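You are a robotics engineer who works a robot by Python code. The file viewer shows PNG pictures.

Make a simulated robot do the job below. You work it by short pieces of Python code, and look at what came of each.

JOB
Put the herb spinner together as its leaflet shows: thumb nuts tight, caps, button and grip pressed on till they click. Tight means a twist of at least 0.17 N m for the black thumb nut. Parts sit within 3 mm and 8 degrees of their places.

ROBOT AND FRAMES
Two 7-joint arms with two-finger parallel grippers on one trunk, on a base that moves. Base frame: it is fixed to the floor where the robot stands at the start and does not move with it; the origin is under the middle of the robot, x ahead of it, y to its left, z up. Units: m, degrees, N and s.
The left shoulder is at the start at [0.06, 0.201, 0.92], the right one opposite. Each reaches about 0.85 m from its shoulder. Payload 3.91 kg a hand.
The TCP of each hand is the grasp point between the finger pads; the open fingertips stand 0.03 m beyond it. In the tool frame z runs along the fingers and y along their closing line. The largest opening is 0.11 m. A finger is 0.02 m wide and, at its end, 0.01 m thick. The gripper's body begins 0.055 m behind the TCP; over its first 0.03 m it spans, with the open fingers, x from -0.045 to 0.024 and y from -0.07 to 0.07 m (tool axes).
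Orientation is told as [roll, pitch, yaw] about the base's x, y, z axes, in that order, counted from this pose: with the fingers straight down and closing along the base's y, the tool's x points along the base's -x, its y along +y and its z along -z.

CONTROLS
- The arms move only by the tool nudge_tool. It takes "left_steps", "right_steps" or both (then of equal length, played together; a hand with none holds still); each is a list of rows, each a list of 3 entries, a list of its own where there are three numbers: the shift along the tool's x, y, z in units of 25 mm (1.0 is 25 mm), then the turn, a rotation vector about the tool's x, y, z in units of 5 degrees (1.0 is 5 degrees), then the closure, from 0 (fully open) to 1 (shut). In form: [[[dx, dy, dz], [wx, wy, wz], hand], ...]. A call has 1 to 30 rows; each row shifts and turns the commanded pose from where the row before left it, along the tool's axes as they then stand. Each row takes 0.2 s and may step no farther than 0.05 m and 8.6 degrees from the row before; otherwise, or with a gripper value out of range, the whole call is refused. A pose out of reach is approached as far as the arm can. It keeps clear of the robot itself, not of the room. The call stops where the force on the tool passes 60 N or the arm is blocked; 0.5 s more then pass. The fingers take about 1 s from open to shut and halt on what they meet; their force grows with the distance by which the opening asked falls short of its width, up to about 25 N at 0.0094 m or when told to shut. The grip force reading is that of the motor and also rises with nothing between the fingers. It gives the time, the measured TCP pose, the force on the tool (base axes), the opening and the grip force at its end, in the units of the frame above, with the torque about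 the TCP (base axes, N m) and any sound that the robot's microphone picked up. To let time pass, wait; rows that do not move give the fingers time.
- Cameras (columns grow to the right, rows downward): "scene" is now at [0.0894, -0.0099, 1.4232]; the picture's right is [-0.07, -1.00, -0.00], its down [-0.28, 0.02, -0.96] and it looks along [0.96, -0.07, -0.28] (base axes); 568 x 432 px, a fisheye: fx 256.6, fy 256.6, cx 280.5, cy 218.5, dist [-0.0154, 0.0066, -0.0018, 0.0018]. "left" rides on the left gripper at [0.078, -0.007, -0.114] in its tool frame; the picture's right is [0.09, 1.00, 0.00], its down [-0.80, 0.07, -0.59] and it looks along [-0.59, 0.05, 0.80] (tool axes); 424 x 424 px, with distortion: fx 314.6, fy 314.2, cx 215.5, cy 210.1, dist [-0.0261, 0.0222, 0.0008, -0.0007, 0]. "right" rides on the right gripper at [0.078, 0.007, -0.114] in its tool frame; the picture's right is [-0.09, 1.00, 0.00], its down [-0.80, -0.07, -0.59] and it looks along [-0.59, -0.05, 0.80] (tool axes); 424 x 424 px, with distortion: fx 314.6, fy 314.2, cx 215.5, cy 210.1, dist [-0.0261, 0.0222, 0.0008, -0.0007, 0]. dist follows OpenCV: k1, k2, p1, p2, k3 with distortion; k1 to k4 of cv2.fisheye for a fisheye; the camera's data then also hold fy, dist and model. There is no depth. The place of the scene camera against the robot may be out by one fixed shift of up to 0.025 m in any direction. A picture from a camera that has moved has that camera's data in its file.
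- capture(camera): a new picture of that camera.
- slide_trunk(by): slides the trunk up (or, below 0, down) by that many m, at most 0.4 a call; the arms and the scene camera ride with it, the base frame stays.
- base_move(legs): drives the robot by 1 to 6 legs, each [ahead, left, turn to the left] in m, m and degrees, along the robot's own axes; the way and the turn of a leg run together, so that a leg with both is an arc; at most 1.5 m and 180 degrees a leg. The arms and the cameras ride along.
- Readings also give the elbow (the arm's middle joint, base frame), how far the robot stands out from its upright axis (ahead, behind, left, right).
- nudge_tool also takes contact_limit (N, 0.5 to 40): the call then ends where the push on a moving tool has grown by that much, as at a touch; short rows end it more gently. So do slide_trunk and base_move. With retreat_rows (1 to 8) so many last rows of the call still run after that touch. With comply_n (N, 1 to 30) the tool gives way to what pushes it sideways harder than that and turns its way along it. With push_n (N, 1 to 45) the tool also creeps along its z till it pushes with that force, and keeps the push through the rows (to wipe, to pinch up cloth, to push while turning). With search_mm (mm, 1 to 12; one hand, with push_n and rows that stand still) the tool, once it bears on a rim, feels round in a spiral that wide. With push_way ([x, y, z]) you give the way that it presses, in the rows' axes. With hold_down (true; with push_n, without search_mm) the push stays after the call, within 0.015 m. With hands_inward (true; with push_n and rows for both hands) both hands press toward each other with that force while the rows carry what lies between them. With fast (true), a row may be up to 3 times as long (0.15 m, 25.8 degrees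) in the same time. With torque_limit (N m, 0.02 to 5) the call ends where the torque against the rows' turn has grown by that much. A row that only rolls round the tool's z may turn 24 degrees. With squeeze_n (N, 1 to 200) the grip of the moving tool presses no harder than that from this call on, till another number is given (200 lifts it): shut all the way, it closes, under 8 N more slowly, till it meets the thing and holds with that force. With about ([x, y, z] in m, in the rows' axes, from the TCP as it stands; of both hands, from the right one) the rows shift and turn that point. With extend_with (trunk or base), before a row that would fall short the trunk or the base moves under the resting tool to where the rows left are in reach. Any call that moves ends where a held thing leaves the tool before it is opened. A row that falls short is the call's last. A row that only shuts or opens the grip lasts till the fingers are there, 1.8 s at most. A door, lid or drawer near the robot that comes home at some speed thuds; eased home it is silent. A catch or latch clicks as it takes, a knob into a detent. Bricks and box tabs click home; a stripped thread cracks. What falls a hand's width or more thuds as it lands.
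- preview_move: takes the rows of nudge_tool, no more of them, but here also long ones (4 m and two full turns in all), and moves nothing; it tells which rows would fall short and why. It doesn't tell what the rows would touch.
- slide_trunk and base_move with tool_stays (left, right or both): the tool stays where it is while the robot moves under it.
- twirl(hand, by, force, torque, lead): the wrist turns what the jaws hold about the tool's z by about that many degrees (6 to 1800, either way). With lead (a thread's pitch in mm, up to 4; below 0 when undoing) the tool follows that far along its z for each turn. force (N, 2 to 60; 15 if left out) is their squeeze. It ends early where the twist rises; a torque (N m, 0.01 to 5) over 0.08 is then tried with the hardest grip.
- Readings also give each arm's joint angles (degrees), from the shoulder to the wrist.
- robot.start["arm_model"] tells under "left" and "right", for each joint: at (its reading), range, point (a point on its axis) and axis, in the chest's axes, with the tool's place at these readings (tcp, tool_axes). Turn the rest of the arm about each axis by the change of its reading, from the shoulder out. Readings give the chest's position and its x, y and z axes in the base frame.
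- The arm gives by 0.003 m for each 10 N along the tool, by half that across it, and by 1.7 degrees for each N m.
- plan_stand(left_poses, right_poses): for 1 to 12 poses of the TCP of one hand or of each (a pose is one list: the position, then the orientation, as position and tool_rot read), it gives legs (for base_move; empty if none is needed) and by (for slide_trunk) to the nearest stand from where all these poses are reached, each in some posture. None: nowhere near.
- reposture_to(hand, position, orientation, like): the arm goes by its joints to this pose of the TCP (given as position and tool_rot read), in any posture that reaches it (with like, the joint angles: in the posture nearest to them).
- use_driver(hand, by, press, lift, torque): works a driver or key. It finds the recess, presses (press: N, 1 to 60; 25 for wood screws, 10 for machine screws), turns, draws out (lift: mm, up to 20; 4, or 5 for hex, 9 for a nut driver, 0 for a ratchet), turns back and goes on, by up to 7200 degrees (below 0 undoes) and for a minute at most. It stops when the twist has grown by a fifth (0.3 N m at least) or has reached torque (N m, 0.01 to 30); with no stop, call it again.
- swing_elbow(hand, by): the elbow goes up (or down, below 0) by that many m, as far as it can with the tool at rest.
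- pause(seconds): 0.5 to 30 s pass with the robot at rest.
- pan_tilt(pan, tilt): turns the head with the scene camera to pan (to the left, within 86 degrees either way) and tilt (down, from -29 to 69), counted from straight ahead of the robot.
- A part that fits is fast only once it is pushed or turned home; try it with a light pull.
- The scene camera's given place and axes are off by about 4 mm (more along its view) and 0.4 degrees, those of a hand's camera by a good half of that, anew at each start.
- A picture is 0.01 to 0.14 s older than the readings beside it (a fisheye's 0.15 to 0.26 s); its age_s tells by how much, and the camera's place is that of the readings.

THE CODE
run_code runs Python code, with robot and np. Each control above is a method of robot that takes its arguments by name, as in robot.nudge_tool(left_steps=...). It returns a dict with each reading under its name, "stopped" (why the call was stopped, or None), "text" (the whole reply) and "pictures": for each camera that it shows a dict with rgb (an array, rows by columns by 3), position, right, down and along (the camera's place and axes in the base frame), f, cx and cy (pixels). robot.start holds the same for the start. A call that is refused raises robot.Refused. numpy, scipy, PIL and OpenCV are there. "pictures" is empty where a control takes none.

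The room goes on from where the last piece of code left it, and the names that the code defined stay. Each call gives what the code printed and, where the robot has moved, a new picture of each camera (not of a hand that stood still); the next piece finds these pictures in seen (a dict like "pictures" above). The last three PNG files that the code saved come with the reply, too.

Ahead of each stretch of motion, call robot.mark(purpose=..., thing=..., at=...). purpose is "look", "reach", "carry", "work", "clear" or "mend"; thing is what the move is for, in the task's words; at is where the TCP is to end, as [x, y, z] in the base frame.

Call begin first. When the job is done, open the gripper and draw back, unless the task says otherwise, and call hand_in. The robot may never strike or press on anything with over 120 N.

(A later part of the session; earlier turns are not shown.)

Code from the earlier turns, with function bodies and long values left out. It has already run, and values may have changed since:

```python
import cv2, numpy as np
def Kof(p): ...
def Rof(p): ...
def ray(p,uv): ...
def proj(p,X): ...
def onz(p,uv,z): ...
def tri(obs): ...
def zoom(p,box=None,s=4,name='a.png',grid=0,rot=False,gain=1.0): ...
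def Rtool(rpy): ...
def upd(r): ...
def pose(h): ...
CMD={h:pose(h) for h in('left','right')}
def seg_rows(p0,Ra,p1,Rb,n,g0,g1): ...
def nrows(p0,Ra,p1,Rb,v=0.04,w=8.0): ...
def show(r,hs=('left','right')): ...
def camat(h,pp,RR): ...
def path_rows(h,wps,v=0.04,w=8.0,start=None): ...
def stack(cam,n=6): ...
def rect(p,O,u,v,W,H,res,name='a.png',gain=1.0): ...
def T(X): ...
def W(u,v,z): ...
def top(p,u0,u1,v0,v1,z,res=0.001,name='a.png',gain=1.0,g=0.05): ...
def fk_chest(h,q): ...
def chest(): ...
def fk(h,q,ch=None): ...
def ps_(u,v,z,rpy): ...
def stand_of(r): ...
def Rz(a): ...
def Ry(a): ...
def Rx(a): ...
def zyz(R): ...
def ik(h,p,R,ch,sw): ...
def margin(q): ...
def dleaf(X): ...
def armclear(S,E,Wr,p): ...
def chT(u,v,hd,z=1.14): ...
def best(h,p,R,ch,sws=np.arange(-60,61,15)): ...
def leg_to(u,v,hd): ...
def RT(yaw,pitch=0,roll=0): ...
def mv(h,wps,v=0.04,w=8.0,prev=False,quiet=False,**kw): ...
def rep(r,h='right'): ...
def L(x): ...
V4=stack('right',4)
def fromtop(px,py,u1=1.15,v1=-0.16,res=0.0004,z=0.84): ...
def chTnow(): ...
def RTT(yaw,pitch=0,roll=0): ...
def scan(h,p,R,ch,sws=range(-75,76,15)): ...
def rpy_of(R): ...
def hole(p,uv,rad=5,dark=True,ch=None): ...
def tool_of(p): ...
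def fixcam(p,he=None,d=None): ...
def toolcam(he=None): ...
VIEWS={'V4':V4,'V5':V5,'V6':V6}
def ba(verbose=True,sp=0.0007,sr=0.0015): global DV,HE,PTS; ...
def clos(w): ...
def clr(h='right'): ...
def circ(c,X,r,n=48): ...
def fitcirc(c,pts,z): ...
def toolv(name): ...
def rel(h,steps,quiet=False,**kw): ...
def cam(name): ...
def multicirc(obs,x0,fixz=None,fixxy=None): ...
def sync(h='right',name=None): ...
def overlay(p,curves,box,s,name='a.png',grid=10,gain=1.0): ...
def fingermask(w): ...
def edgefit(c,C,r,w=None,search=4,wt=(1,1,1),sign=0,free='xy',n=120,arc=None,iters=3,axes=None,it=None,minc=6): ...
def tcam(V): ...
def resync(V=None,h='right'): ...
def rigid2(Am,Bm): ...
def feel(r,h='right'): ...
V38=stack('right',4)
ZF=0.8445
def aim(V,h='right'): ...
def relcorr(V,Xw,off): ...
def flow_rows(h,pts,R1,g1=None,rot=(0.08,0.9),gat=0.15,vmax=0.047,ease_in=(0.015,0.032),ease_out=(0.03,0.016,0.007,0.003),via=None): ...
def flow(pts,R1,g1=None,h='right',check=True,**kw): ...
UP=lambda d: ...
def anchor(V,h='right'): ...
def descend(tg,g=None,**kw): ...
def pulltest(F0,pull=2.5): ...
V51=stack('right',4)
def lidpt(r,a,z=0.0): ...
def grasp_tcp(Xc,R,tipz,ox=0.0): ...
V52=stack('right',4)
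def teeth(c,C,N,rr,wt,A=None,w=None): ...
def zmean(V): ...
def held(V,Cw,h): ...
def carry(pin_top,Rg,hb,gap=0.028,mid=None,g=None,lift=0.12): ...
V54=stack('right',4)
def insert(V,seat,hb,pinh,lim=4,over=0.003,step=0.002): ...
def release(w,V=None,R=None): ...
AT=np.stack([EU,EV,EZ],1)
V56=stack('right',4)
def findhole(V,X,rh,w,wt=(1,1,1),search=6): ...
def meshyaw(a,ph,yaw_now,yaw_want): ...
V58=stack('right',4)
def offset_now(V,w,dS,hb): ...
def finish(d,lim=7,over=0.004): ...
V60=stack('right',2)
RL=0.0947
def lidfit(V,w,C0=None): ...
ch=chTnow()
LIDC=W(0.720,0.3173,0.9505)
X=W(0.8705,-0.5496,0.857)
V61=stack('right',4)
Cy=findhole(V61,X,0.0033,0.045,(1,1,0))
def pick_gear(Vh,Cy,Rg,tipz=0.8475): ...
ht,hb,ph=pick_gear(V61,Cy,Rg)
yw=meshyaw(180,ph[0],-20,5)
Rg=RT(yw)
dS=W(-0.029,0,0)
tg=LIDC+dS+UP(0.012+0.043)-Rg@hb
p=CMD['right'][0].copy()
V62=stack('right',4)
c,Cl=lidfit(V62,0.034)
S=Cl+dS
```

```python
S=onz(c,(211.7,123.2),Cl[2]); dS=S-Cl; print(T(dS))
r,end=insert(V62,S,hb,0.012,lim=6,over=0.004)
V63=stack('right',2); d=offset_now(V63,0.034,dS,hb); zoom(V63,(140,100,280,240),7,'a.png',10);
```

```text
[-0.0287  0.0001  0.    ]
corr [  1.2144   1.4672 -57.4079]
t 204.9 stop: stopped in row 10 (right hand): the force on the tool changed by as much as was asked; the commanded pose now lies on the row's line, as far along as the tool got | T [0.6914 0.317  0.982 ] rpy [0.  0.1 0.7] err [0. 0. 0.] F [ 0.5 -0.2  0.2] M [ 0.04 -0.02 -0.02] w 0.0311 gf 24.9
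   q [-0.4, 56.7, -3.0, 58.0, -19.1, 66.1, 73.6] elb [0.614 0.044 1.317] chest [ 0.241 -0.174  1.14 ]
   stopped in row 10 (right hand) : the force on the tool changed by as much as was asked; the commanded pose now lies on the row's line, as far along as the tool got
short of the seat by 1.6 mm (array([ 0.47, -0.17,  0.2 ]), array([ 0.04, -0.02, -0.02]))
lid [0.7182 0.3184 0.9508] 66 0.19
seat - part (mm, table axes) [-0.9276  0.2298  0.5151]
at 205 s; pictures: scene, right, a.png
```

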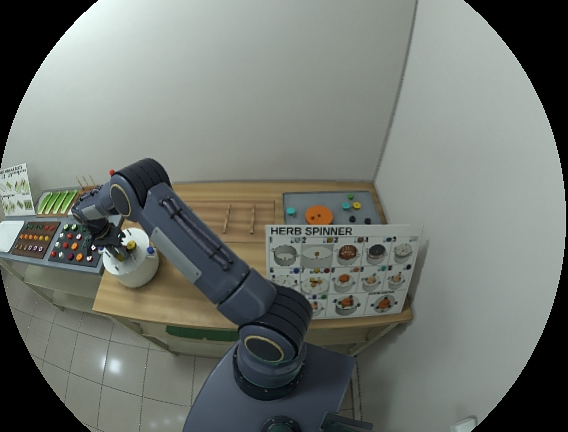

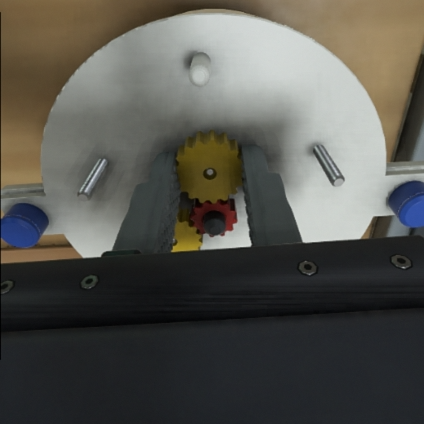

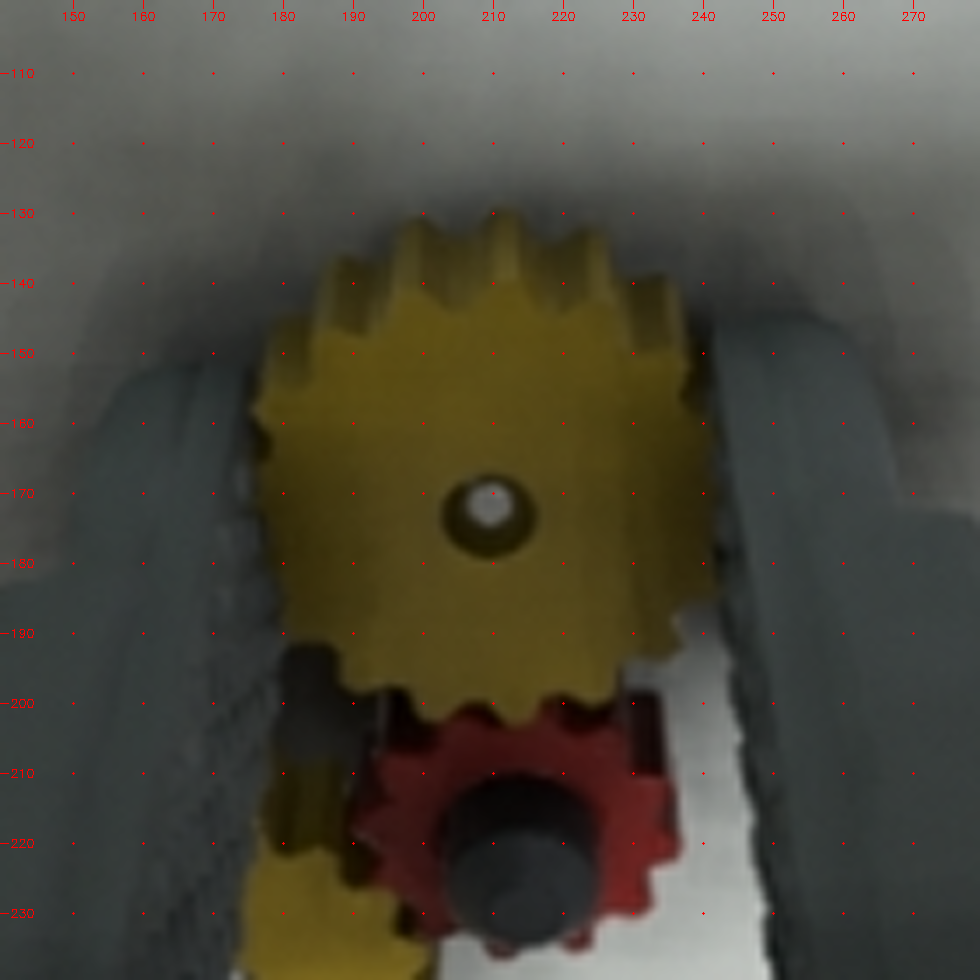

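```python
robot.mark(purpose='clear',thing='yellow gear',at=L(CMD['right'][0]+UP(0.07)))
V=release(0.042); p=CMD['right'][0].copy()
X=W(1.0037,-0.5105,0.857); Rg=RT(-30,8); tg=grasp_tcp(X-UP(0.006),Rg,0.848)
robot.mark(purpose='reach',thing='yellow gear',at=L(tg))
flow([p+UP(0.09),W(0.88,0.0,1.07),W(0.96,-0.38,1.02),tg+W(-0.005,0.005,0.10),tg+UP(0.042)],Rg,clos(0.045),rot=(0.12,0.88))
V64=stack('right',4); print(T(tool_of(V64)[0])); Cy=findhole(V64,X,0.0033,0.045,(1,1,0))
overlay(V64,[circ(fixcam(V64),Cy,0.0033,16)],(0,0,424,260),3,'a.png',20)
```

```text
t 212.0 stop: None | T [ 1.0028 -0.5086  0.9186] rpy [  0.2  -8.  -29.8] err [ 2.3  0.1 -1.1] F [-0.5 -0.5 -0.4] M [ 0.02  0.02 -0.01] w 0.0448 gf 0.1
   q [91.8, 51.5, -15.7, 43.3, 18.0, 58.8, -6.7] elb [ 0.745 -0.329  1.245] chest [ 0.243 -0.177  1.14 ]
   leaflet clearance 0.132 swivel -16 reach 0.604
[ 1.0026 -0.5076  0.9193]
hole [ 1.003  -0.5098  0.857 ] 0.00324 120 0.01
at 212 s; pictures: scene, right, a.png
```

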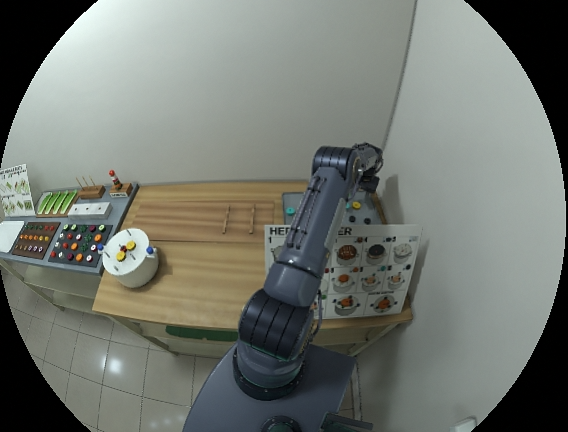

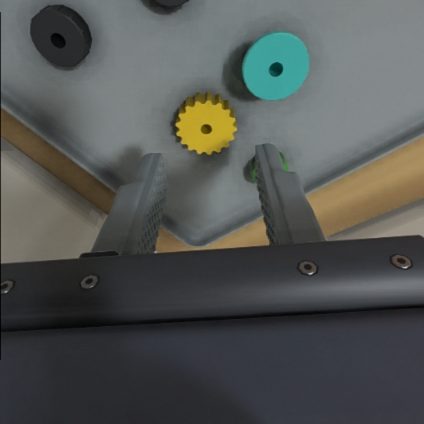

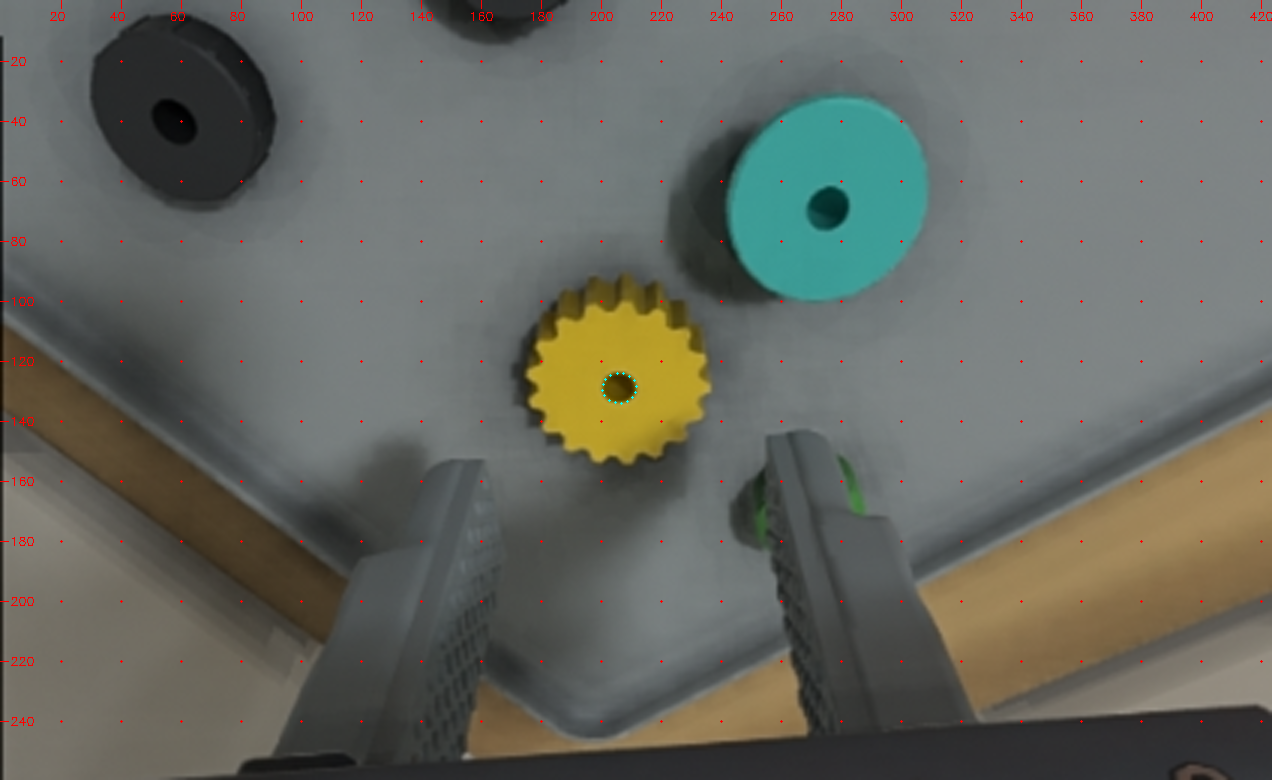

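```python
ht,hb,ph=pick_gear(V64,Cy,Rg,0.848)
yw=meshyaw(60,ph[0],-30,60); print(yw); Rg=RT(yw,8); dS=W(0.0288*0.5,0.0288*0.866,0)
robot.mark(purpose='carry',thing='yellow gear',at=L(LIDC+dS-Rg@hb))
tg=LIDC+dS+UP(0.012+0.036)-Rg@hb; p=CMD['right'][0].copy()
flow([p+UP(0.11),W(0.96,-0.35,1.03),W(0.87,0.03,1.08),tg+UP(0.055),tg],Rg,rot=(0.15,0.9))
V65=stack('right',4); c,Cl=lidfit(V65,0.034); S=Cl+dS; print(proj(c,S),proj(c,S+UP(0.012)))
overlay(V65,[circ(c,S,0.003,16),circ(c,S+UP(0.012),0.0015,8)],(160,70,260,190),8,'a.png')
```

```text
t 214.5 stop: None | T [ 0.9995 -0.5075  0.8764] rpy [  0.3  -8.1 -29.8] err [-0.2  0.4 -1.3] F [-0.1  0.1 -0.8] M [-0.02  0.01 -0.02] w 0.0308 gf 25.1
   q [92.0, 55.4, -15.1, 43.4, 18.6, 54.7, -7.1] elb [ 0.749 -0.33   1.224] chest [ 0.243 -0.177  1.14 ]
   leaflet clearance 0.114 swivel -15 reach 0.604
hole [ 1.0039 -0.5092  0.8577] 0.00325 120 0.09
[-0.0011  0.      0.0204] [ 0.0006 -0.      0.0323] (np.float64(-9.12754855052195), np.float64(14.742364707325576))
51.19813678581611
t 220.7 stop: None | T [0.7281 0.3381 1.0299] rpy [-0.2 -8.4 51.3] err [-3.9 -1.2 -0.7] F [-0.3  0.6  0.9] M [-0.01 -0.02  0.  ] w 0.0308 gf 25.1
   q [3.2, 54.0, 4.8, 53.7, -28.9, 66.2, 24.8] elb [0.632 0.023 1.322] chest [ 0.241 -0.175  1.14 ]
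   leaflet clearance 0.233 swivel 24 reach 0.58
lid [0.7183 0.3184 0.9505] 51 0.09
[207.822  119.3989] [207.7934 129.2814]
at 221 s; pictures: scene, right, a.png
```

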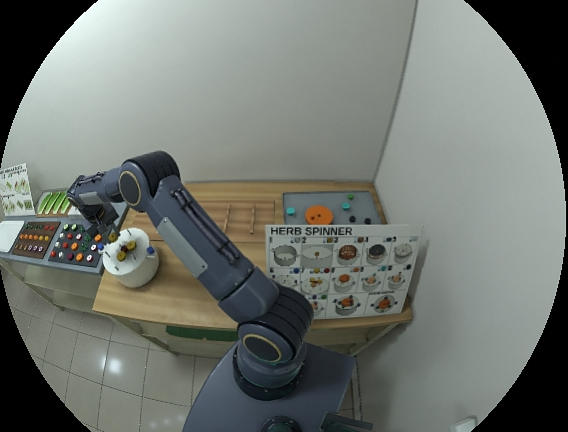

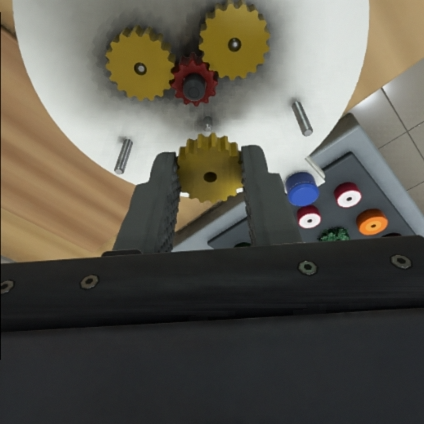

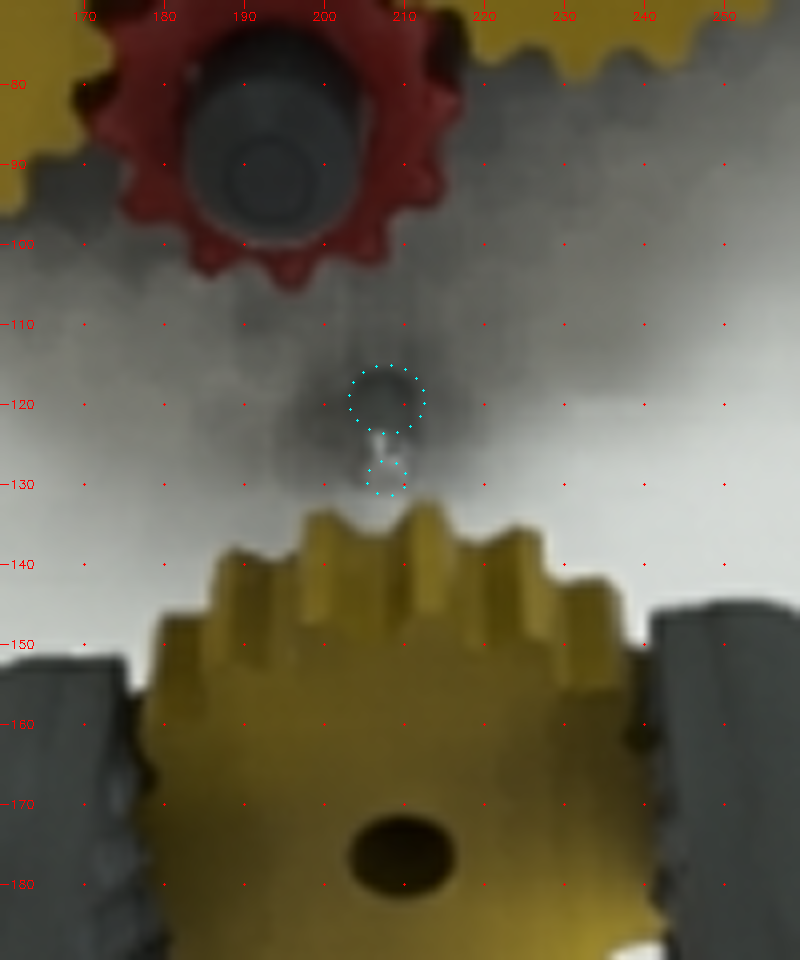

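```python
S=onz(c,(207.6,119.9),Cl[2]); dS=S-Cl; print(T(dS))
r,end=insert(V65,S,hb,0.012,lim=6,over=0.004)
V66=stack('right',2); d=offset_now(V66,0.034,dS,hb); zoom(V66,(100,40,320,240),5,'a.png',10);
```

```text
[0.0147 0.0251 0.    ]
corr [  1.964    0.456  -47.4918]
t 224.7 stop: stopped in row 10 (right hand): the force on the tool changed by as much as was asked; the commanded pose now lies on the row's line, as far along as the tool got | T [0.7315 0.339  0.9822] rpy [-0.2 -8.4 51.3] err [0. 0. 0.] F [-0.6  1.2 -0.8] M [ 0.04  0.01 -0.02] w 0.0308 gf 24.9
   q [4.6, 57.6, 3.8, 55.1, -29.2, 60.7, 25.2] elb [0.637 0.033 1.301] chest [ 0.241 -0.175  1.139]
   stopped in row 10 (right hand) : the force on the tool changed by as much as was asked; the commanded pose now lies on the row's line, as far along as the tool got
short of the seat by -0.9 mm (array([-0.57,  1.19, -0.8 ]), array([ 0.04,  0.01, -0.02]))
lid [0.7186 0.3183 0.9514] 47 0.09
seat - part (mm, table axes) [-0.8227  0.0942  0.2624]
at 225 s; pictures: scene, right, a.png
```

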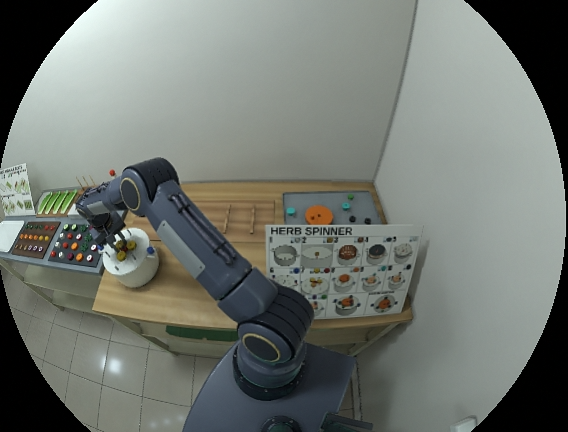

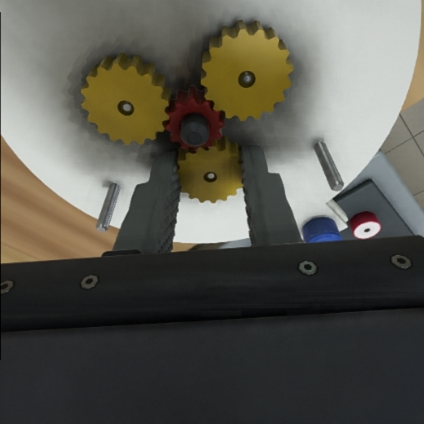

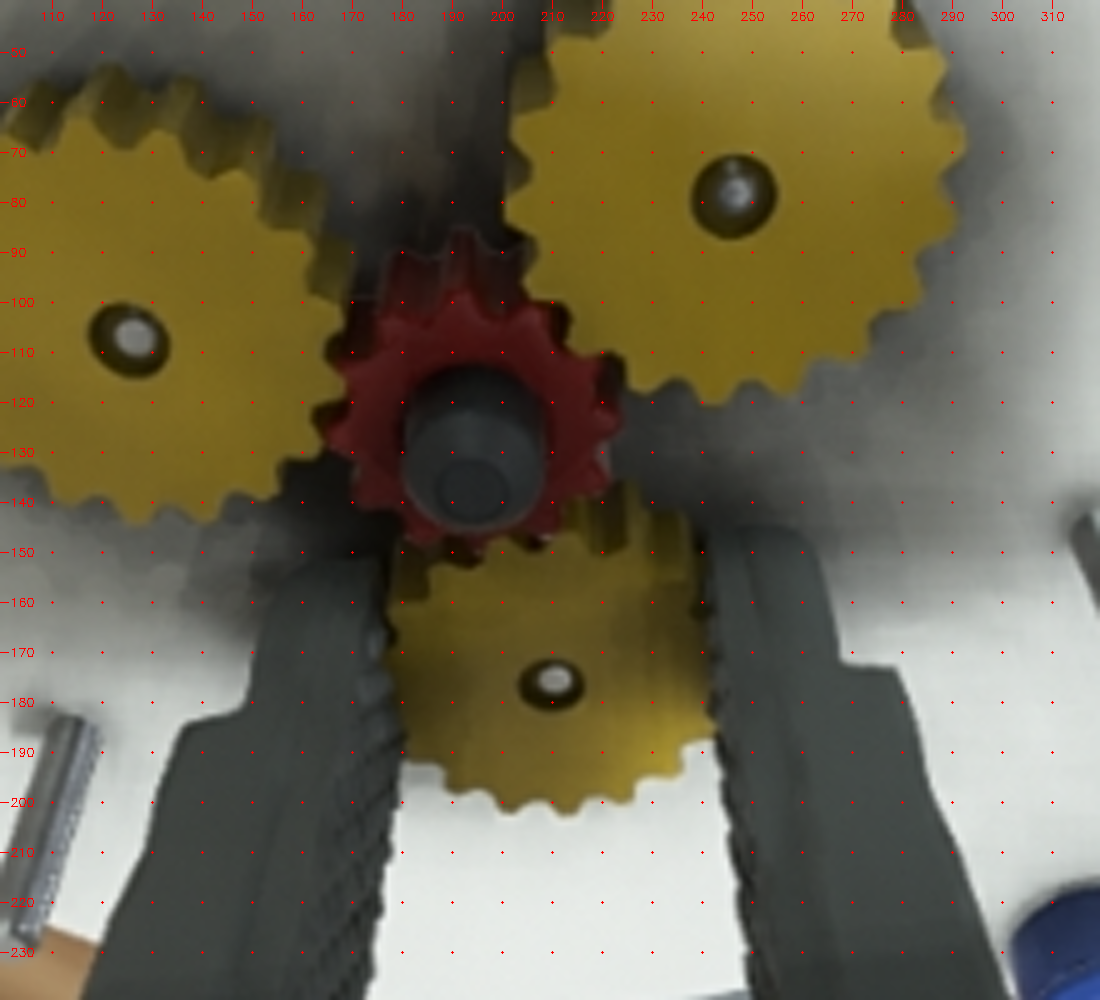

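```python
robot.mark(purpose='clear',thing='yellow gear',at=L(CMD['right'][0]+UP(0.07)))
V=release(0.040); p=CMD['right'][0].copy()
c=fixcam(V56); print(T(onz(c,hole(V56,(10,208),9),0.862)),T(onz(c,(50,233),0.882)),T(onz(c,(60,219),0.862)))
c=fixcam(V4); print(T(onz(c,proj(V4,fromtop(478,498)),0.862)),T(onz(c,proj(V4,fromtop(397,524)),0.882)))
X=W(0.9455,-0.35,0.862); Rg=RT(-41); tg=np.r_[X[:2],0.8795]
robot.mark(purpose='reach',thing='orange wheel',at=L(tg))
flow([p+UP(0.09),W(0.88,0.0,1.07),W(0.94,-0.3,1.02),tg+UP(0.11),tg+UP(0.055)],Rg,0.0,rot=(0.12,0.88),gat=0.12)
V67=stack('right',4); VIEWS['V67']=V67; print(T(tool_of(V67)[0])); zoom(V67,(0,0,424,260),3.5,'a.png',20);
```

```text
[ 0.9427 -0.3484  0.862 ] [ 0.9253 -0.3203  0.882 ] [ 0.9309 -0.3195  0.862 ]
[ 0.9448 -0.3479  0.862 ] [ 0.9281 -0.3198  0.882 ]
t 230.9 stop: None | T [ 0.9457 -0.348   0.9324] rpy [  0.2   0.  -40.8] err [ 0.2  2.  -2.1] F [-0.2 -0.9  0.2] M [-0.02  0.02 -0.02] w 0.11 gf 0.1
   q [73.0, 35.8, -18.9, 74.5, 12.7, 51.4, 15.7] elb [ 0.724 -0.246  1.333] chest [ 0.242 -0.177  1.14 ]
   leaflet clearance 0.183 swivel -10 reach 0.518
[ 0.9466 -0.3491  0.9334]
at 231 s; pictures: scene, right, a.png
```

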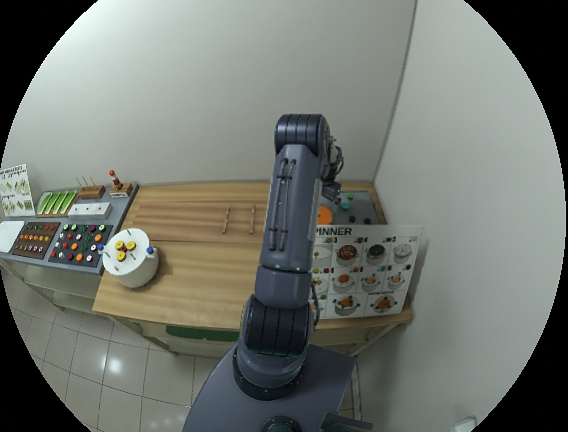

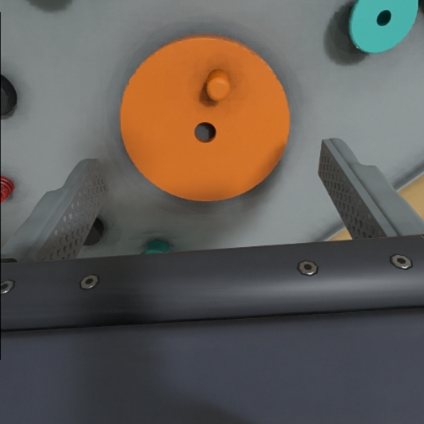

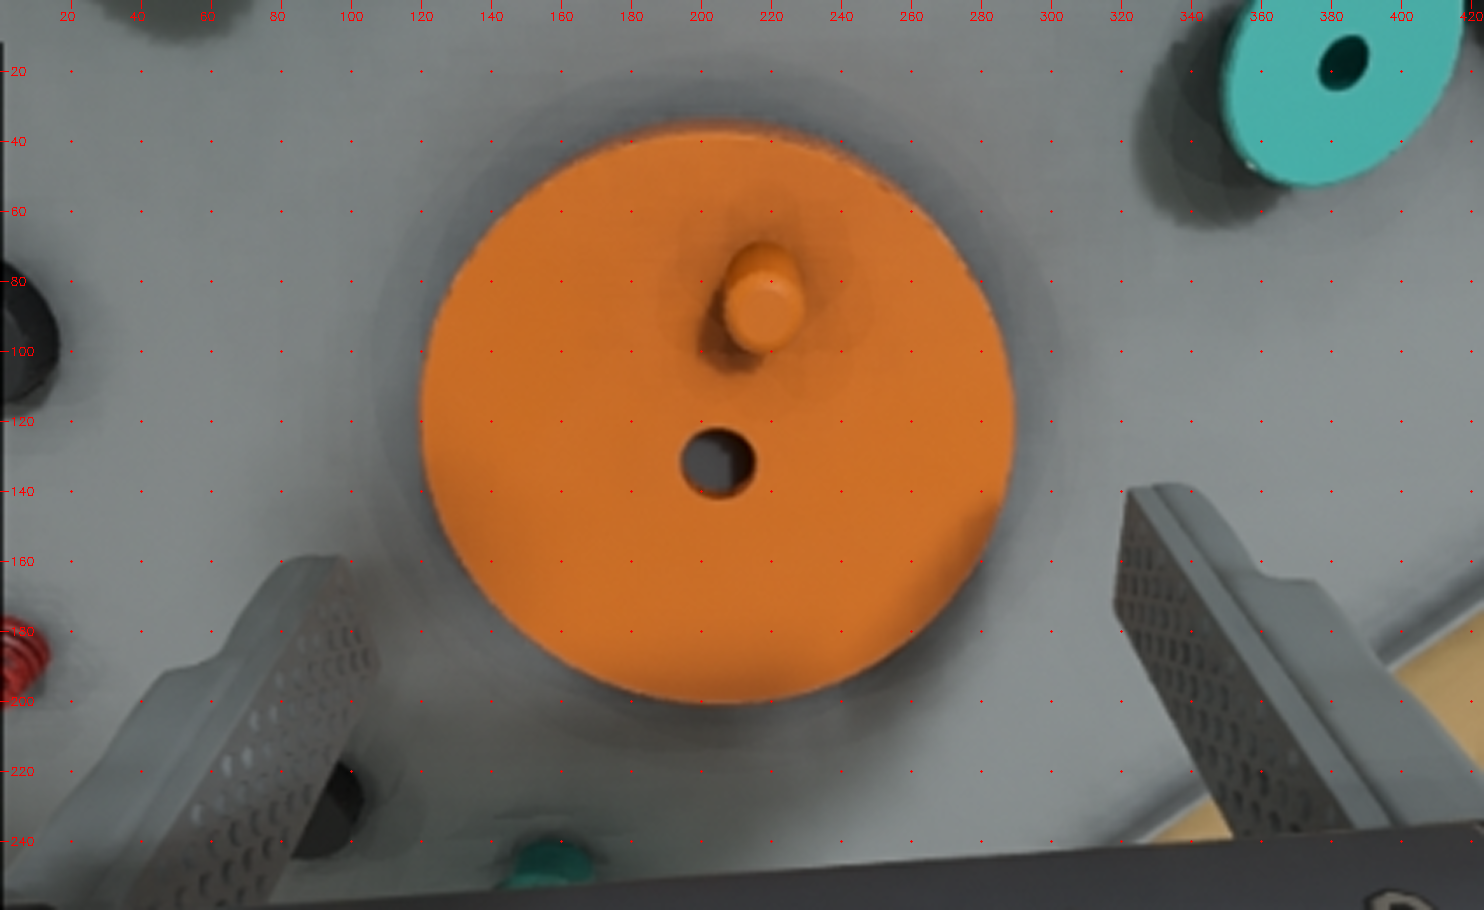

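```python
c=fixcam(V67); c4=cam('V4'); c56=fixcam(V56)
h67=hole(V67,(204.7,132),13); h4=hole(V4,proj(V4,fromtop(478,498)),7)
print(T(tri([(c,(204.7,131.9)),(c4,h4)])[0]),T(tri([(c,(204.7,131.9)),(c56,(10.3,208.3))])[0]))
for z in (0.860,0.862,0.864):
    Cw,rw,n_,e_,E=edgefit(c,onz(c,(204.7,131.9),z),0.052,0.11,free='xyr',wt=(1,0,-1),sign=-1,arc=lambda E:E[:,1]>90)
    Cw4,rw4,n4,e4,E=edgefit(c4,onz(c4,h4,z),0.052,0.11,free='xyr',wt=(1,0,-1),sign=-1,arc=lambda E:E[:,1]>115)
    print(z,T(Cw),round(rw,5),e_,T(Cw4),round(rw4,5),'hole',T(onz(c,(204.7,131.9),z)),'bottom edge',circ(c,np.r_[Cw[:2],ZF],rw,400)[:,1].min().round(1))
    d=T(onz(c,(217.3,78.8),z)-Cw); print('   crank',np.hypot(*d[:2]).round(4),np.degrees(np.arctan2(d[1],d[0])).round(1))
zoom(V67,(180,25,250,150),8,'a.png',10);
```

```text
[ 0.9417 -0.3484  0.8684] [ 0.9431 -0.3494  0.8627]
0.86 [ 0.944 -0.351  0.86 ] 0.05281 0.1 [ 0.9443 -0.3482  0.86  ] 0.05251 hole [ 0.944  -0.3511  0.86  ] bottom edge 33.6
   crank 0.0328 120.5
0.862 [ 0.9435 -0.3503  0.862 ] 0.05224 0.09 [ 0.9436 -0.3483  0.862 ] 0.05225 hole [ 0.9435 -0.3504  0.862 ] bottom edge 33.1
   crank 0.0325 120.5
0.864 [ 0.943  -0.3497  0.864 ] 0.05168 0.1 [ 0.9429 -0.3484  0.864 ] 0.05199 hole [ 0.943  -0.3498  0.864 ] bottom edge 32.6
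   crank 0.0321 120.5
at 231 s; pictures: a.png
```

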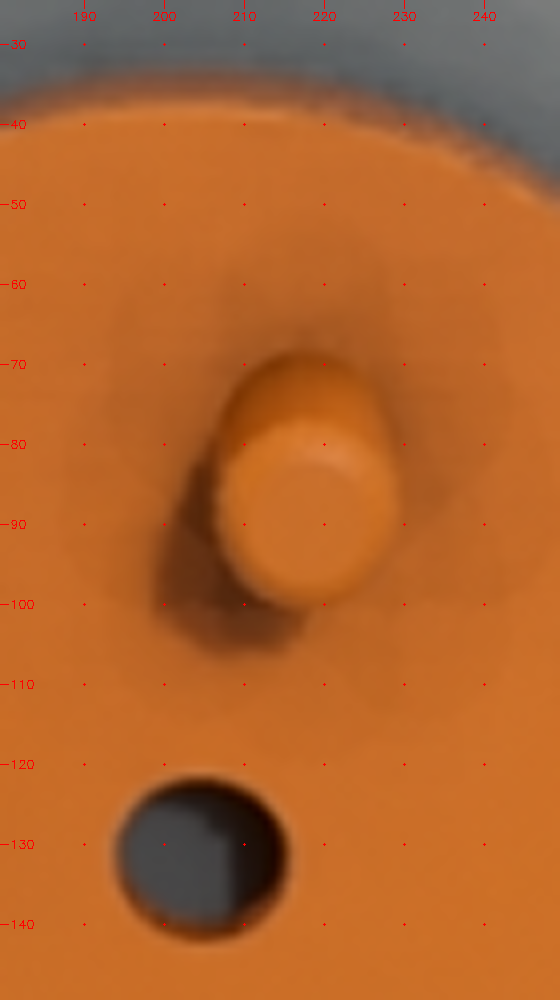

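```python
Cw=onz(c,(204.7,131.9),0.862); Rg=RT(-29.5); anchor(V67); tg=np.r_[Cw[:2],0.8785]
r=mv('right',[(tg+UP(0.021),Rg,0,3)],quiet=True)
r=mv('right',[(tg,Rg,0,6)],contact_limit=3)
assert r['stopped'] is None
r=rel('right',[((0,0,0),1,1.0)])
V68=stack('right',3); pp,RR=tool_of(V68); dz=zmean(V68)-pp[2]; c=fixcam(V68)
Cw2,rw,n_,e_,E=edgefit(c,Cw-UP(dz),0.0522,0.104,free='xyz',wt=(1,0,-1),sign=-1,arc=lambda E:E[:,1]>120); print(T(Cw2),n_,e_,dz)
Ch=findhole(V68,Cw2,0.0066,None,(1,0,0),8); ht,hb=held(V68,Ch,0.0175); print(ht,hb)
overlay(V68,[E,circ(c,Ch+W(0.0325*np.cos(np.radians(120.5)),0.0325*np.sin(np.radians(120.5)),0),0.006,16)],(0,0,424,260),3.5,'a.png',20)
```

```text
t 233.6 stop: None | T [ 0.944  -0.3495  0.8784] rpy [  0.3   0.  -29.4] err [ 0.5  1.  -0.1] F [ 0.  -0.1  0.3] M [-0.03  0.04 -0.04] w 0.11 gf 0.1
   q [76.0, 41.6, -15.1, 74.2, 12.4, 45.4, 4.3] elb [ 0.738 -0.256  1.303] chest [ 0.242 -0.177  1.14 ]
t 234.8 stop: None | T [ 0.944  -0.35    0.8784] rpy [  0.2   0.1 -29.5] err [ 0.5  0.4 -0.1] F [ 0.4 -0.3  0. ] M [ 0.   -0.04  0.  ] w 0.103 gf 24.6
   q [76.0, 41.7, -15.2, 74.1, 12.4, 45.7, 4.3] elb [ 0.738 -0.256  1.303] chest [ 0.242 -0.177  1.14 ]
   left_mean force : [-0.04, 0.24, 0.03]
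   right_mean force : [-0.23, 0.0, 0.2]
[ 0.9445 -0.35    0.8622] 36 0.08 -0.0001840389656745378
hole [ 0.9448 -0.3492  0.8622] 0.00582 87 0.33
[0.0008 0.0009 0.0166] [0.0007 0.0008 0.0341]
at 235 s; pictures: scene, right, a.png
```

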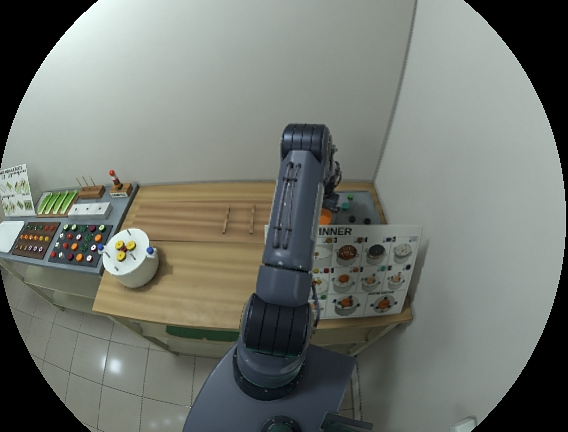

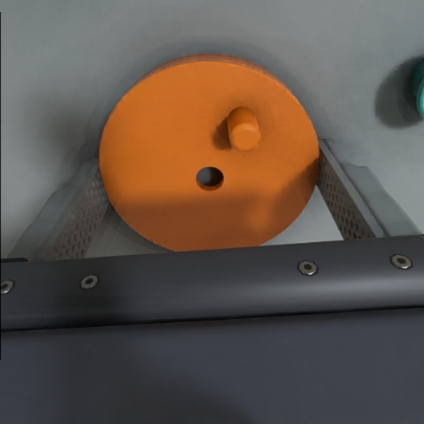

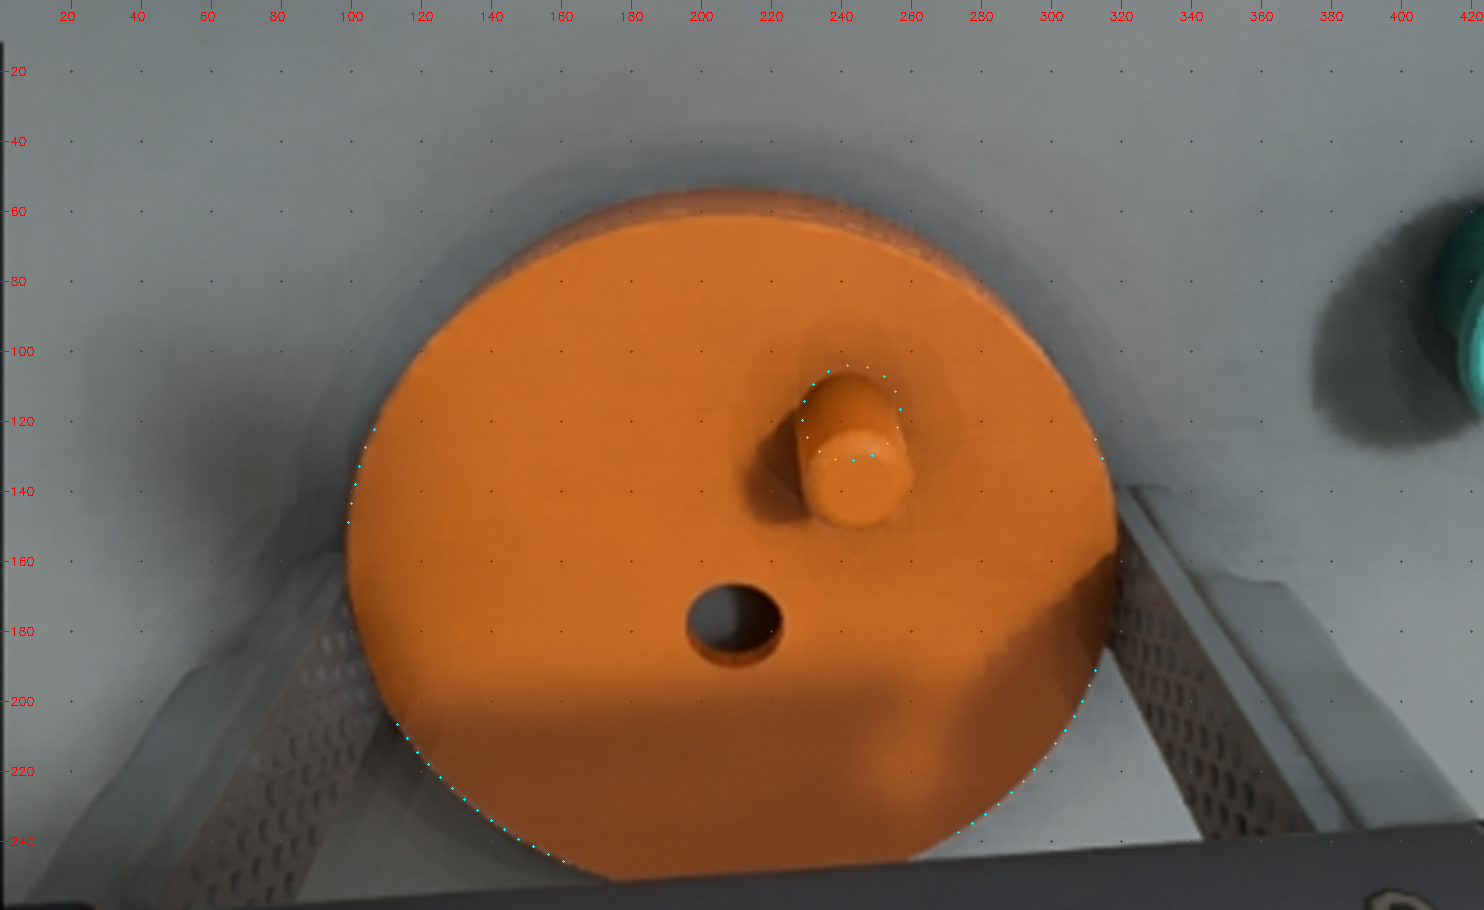

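```python
Ch=onz(c,(209.5,178.3),Cw2[2]); print(T(Ch)); ht,hb=held(V68,0.5*(Ch+Cw2),0.0175); print(ht,hb)
Rg=RT(120); LIDC=W(0.7193,0.3183,0.9505)
robot.mark(purpose='carry',thing='orange wheel',at=L(LIDC-Rg@hb))
tg=LIDC+UP(0.043)-Rg@hb; p=CMD['right'][0].copy()
flow([p+UP(0.11),W(0.93,-0.2,1.05),W(0.86,0.05,1.09),tg+UP(0.06),tg],Rg,rot=(0.12,0.88),vmax=0.042)
V69=stack('right',4); c,Cl=lidfit(V69,0.104)
overlay(V69,[circ(c,Cl,RL,90)]+[circ(c,Cl+W(0.0638*np.cos(a),0.0638*np.sin(a),0.031),0.003,8) for a in np.radians([0,120,240])],(0,0,424,260),3.5,'a.png',20)
```

```text
[ 0.9447 -0.3501  0.8622]
[0.0005 0.     0.0166] [ 0.0005 -0.      0.0341]
t 240.7 stop: None | T [0.7174 0.3178 1.028 ] rpy [  0.   -0.1 120. ] err [-1.7 -0.9  0.4] F [ 0.2  0.4 -0.5] M [0.02 0.01 0.01] w 0.103 gf 24.6
   q [7.7, 55.5, 14.8, 51.5, -33.3, 76.5, -42.9] elb [0.648 0.02  1.306] chest [ 0.241 -0.175  1.138]
   leaflet clearance 0.222 swivel 33 reach 0.586
lid [0.7199 0.3172 0.9504] 38 0.1
at 241 s; pictures: scene, right, a.png
```

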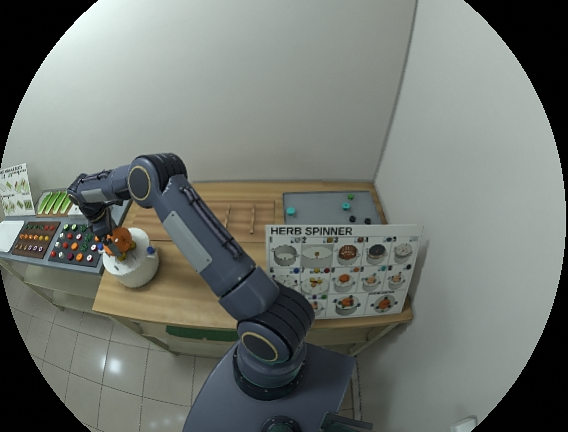

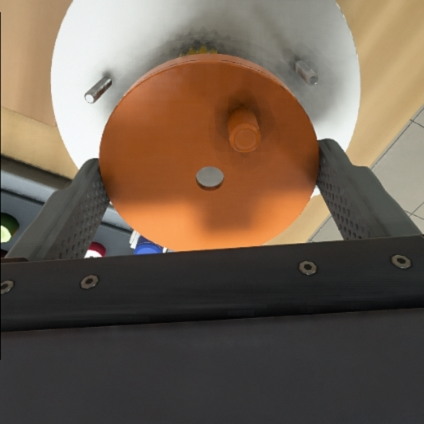

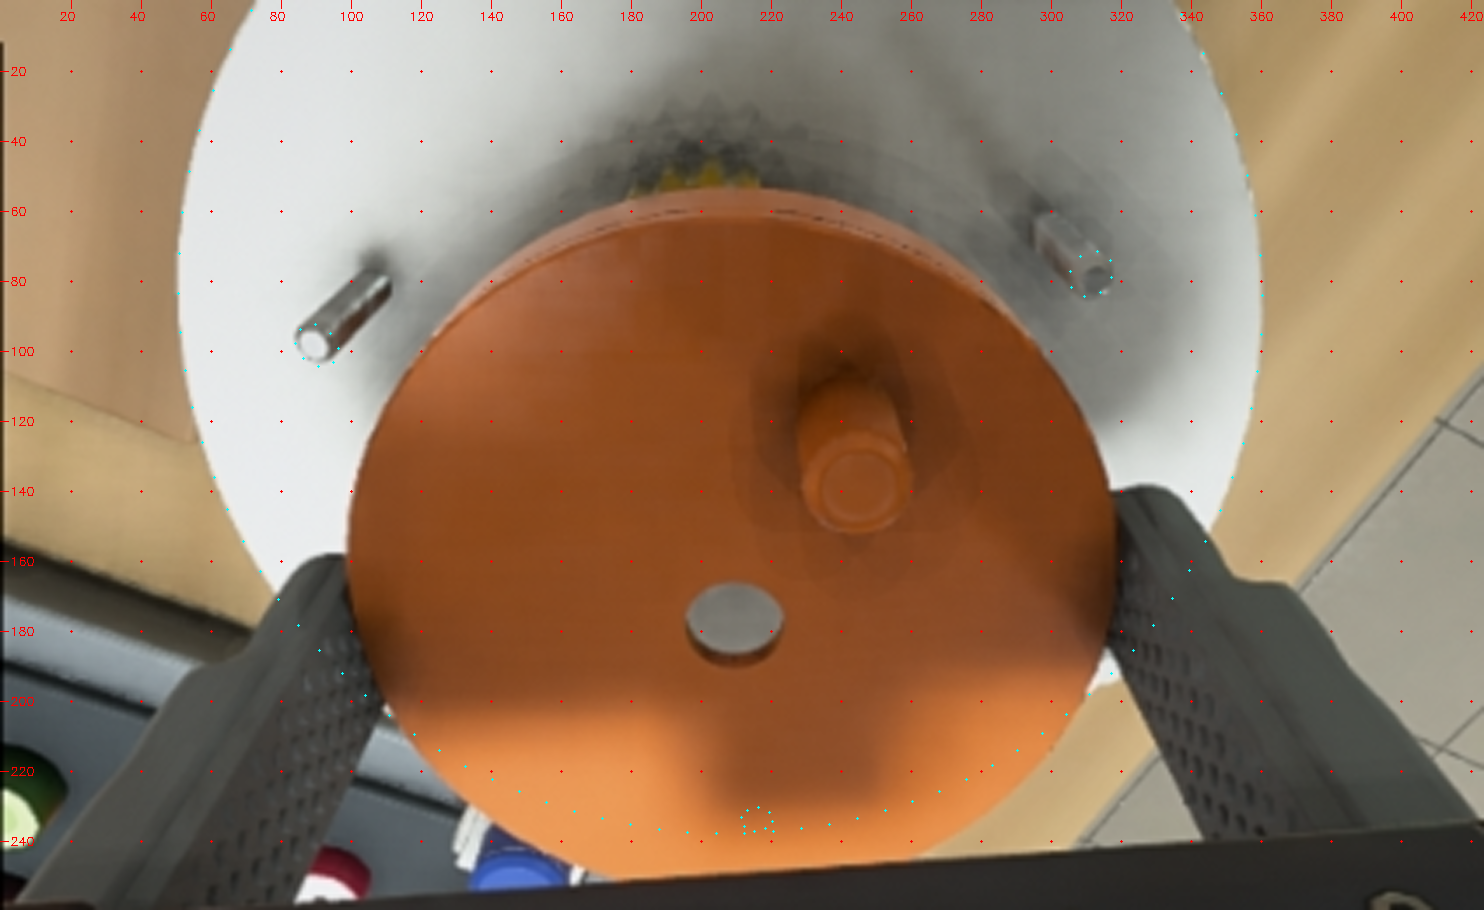

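```python
r,end=insert(V69,Cl,hb,0.013,lim=5,over=0.004)
V70=stack('right',3); d=offset_now(V70,0.104,np.zeros(3),hb); zoom(V70,(0,0,424,260),3.5,'a.png',20);
```

```text
corr [  3.1315  -1.2046 -43.4032]
t 244.2 stop: None | T [0.7197 0.3164 0.9836] rpy [  0.   0. 120.] err [-2.5 -1.1  3.4] F [-1.   1.3  4.4] M [-0.18  0.12 -0.03] w 0.103 gf 24.9
   q [10.2, 58.8, 15.8, 53.4, -35.4, 71.8, -42.0] elb [0.657 0.024 1.286] chest [ 0.242 -0.174  1.14 ]
short of the seat by -0.6 mm (array([-1.01,  1.26,  4.4 ]), array([-0.18,  0.12, -0.03]))
lid [0.7196 0.3168 0.9497] 37 0.09
seat - part (mm, table axes) [-0.4174  0.718   0.9751]
at 244 s; pictures: scene, right, a.png
```

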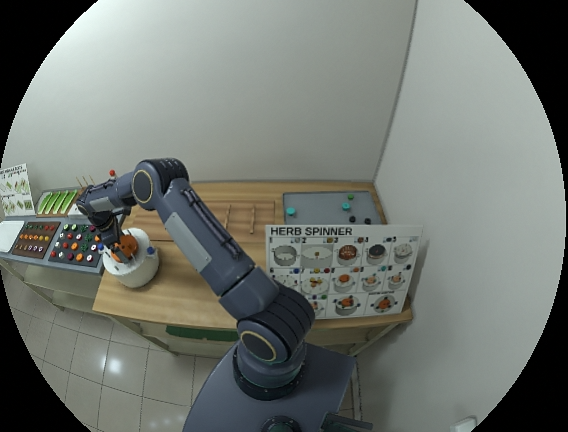

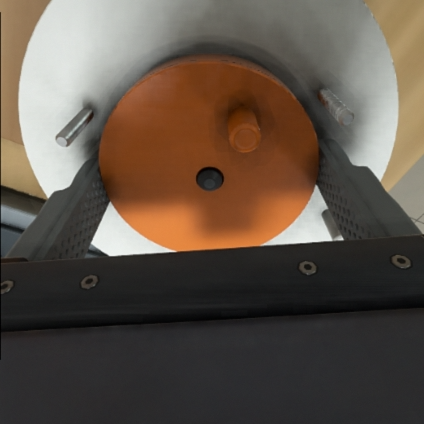

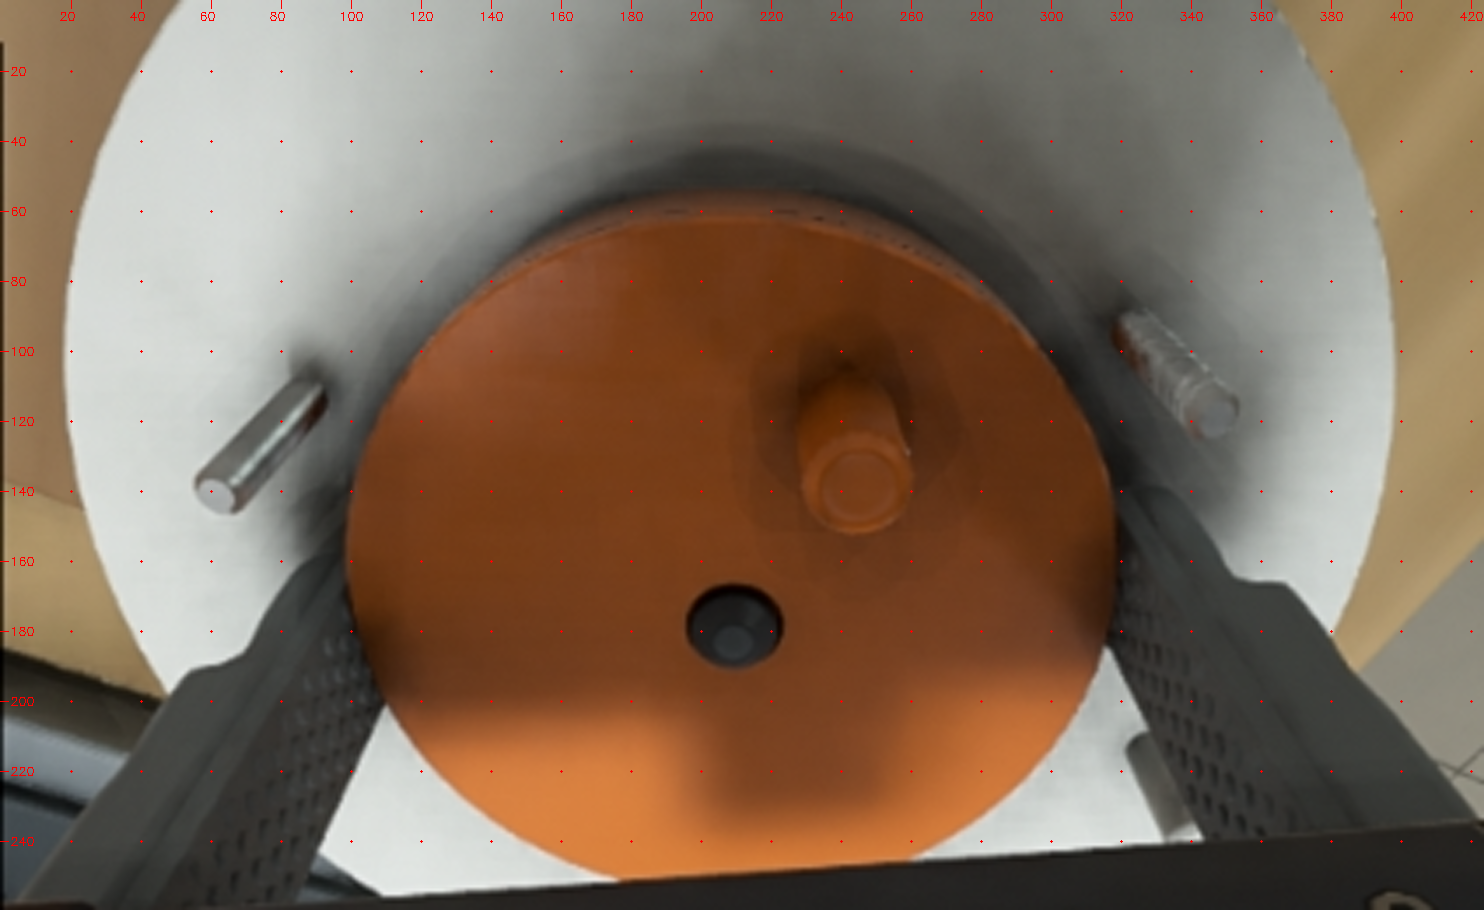

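```python
robot.mark(purpose='clear',thing='orange wheel',at=L(CMD['right'][0]+UP(0.07)))
V=release(0.11); p=CMD['right'][0].copy(); c,Cl=lidfit(V,0.11)
Cw3,rw,n_,e_,E=edgefit(c,Cl+UP(0.0175),0.0522,0.11,free='xyz',wt=(1,0,-1),sign=-1,arc=lambda E:E[:,1]>120); print('wheel',T(Cw3-Cl),n_,e_)
for nm,uv,z in [('crank base',(242.3,119.5),0.0175),('sB top',(61.3,141.2),0.031),('sR top',(347.3,117.5),0.031),('sB base',(87,112.5),0),('sR base',(323.5,94),0)]:
    c70,Cl70=lidfit(V70,0.104) if nm=='crank base' else (c70,Cl70)
    d=T(onz(c70,uv,Cl70[2]+z)-Cl70); print(nm,np.hypot(*d[:2]).round(4),np.degrees(np.arctan2(d[1],d[0])).round(2))
X=W(0.9656,-0.242,0.8675); Rg=RT(0); tg=np.r_[X[:2],0.887]
robot.mark(purpose='reach',thing='teal roller',at=L(tg))
flow([p+UP(0.11),W(0.88,0.03,1.07),tg+UP(0.12),tg+UP(0.04)],Rg,clos(0.044),rot=(0.15,0.88),gat=0.25)
V71=stack('right',4); print(T(tool_of(V71)[0])); Ct=findhole(V71,X,0.0033,0.044,(0,1,1))
c=fixcam(V71); Co,ro,n_,e_,E=edgefit(c,Ct,0.016,0.044,free='xyr',wt=(-1,1,0.3),sign=-1,arc=lambda E:E[:,1]>proj(c,Ct)[1]-10); print(T(Co),ro,n_,e_)
overlay(V71,[circ(c,Ct,0.0033,16),E],(140,80,280,220),7,'a.png'); zoom(V52,(0,55,90,140),10,'b.png',10);
```

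```text
lid [0.7196 0.3168 0.9497] 36 0.1
wheel [ 0.0002 -0.0004  0.0162] 41 0.1
lid [0.7196 0.3168 0.9497] 37 0.09
crank base 0.0335 -90.36
sB top 0.0643 0.25
sR top 0.0643 -120.84
sB base 0.0642 -0.47
sR base 0.064 -120.91
t 250.4 stop: None | T [ 0.9678 -0.2409  0.923 ] rpy [ 0.2 -0.1  0.2] err [ 2.2  1.1 -4. ] F [0.  0.  0.2] M [-0.03  0.02  0.02] w 0.0435 gf 0.1
   q [65.7, 36.9, -9.9, 74.6, 0.3, 49.5, -5.4] elb [ 0.729 -0.217  1.329] chest [ 0.243 -0.176  1.141]
   leaflet clearance 0.186 swivel 0 reach 0.517
[ 0.9686 -0.2398  0.9237]
hole [ 0.9647 -0.2422  0.8675] 0.00335 120 0.09
[ 0.9643 -0.2422  0.8675] 0.015910563752846135 74 0.21
at 250 s; pictures: scene, right, a.png, b.png
```

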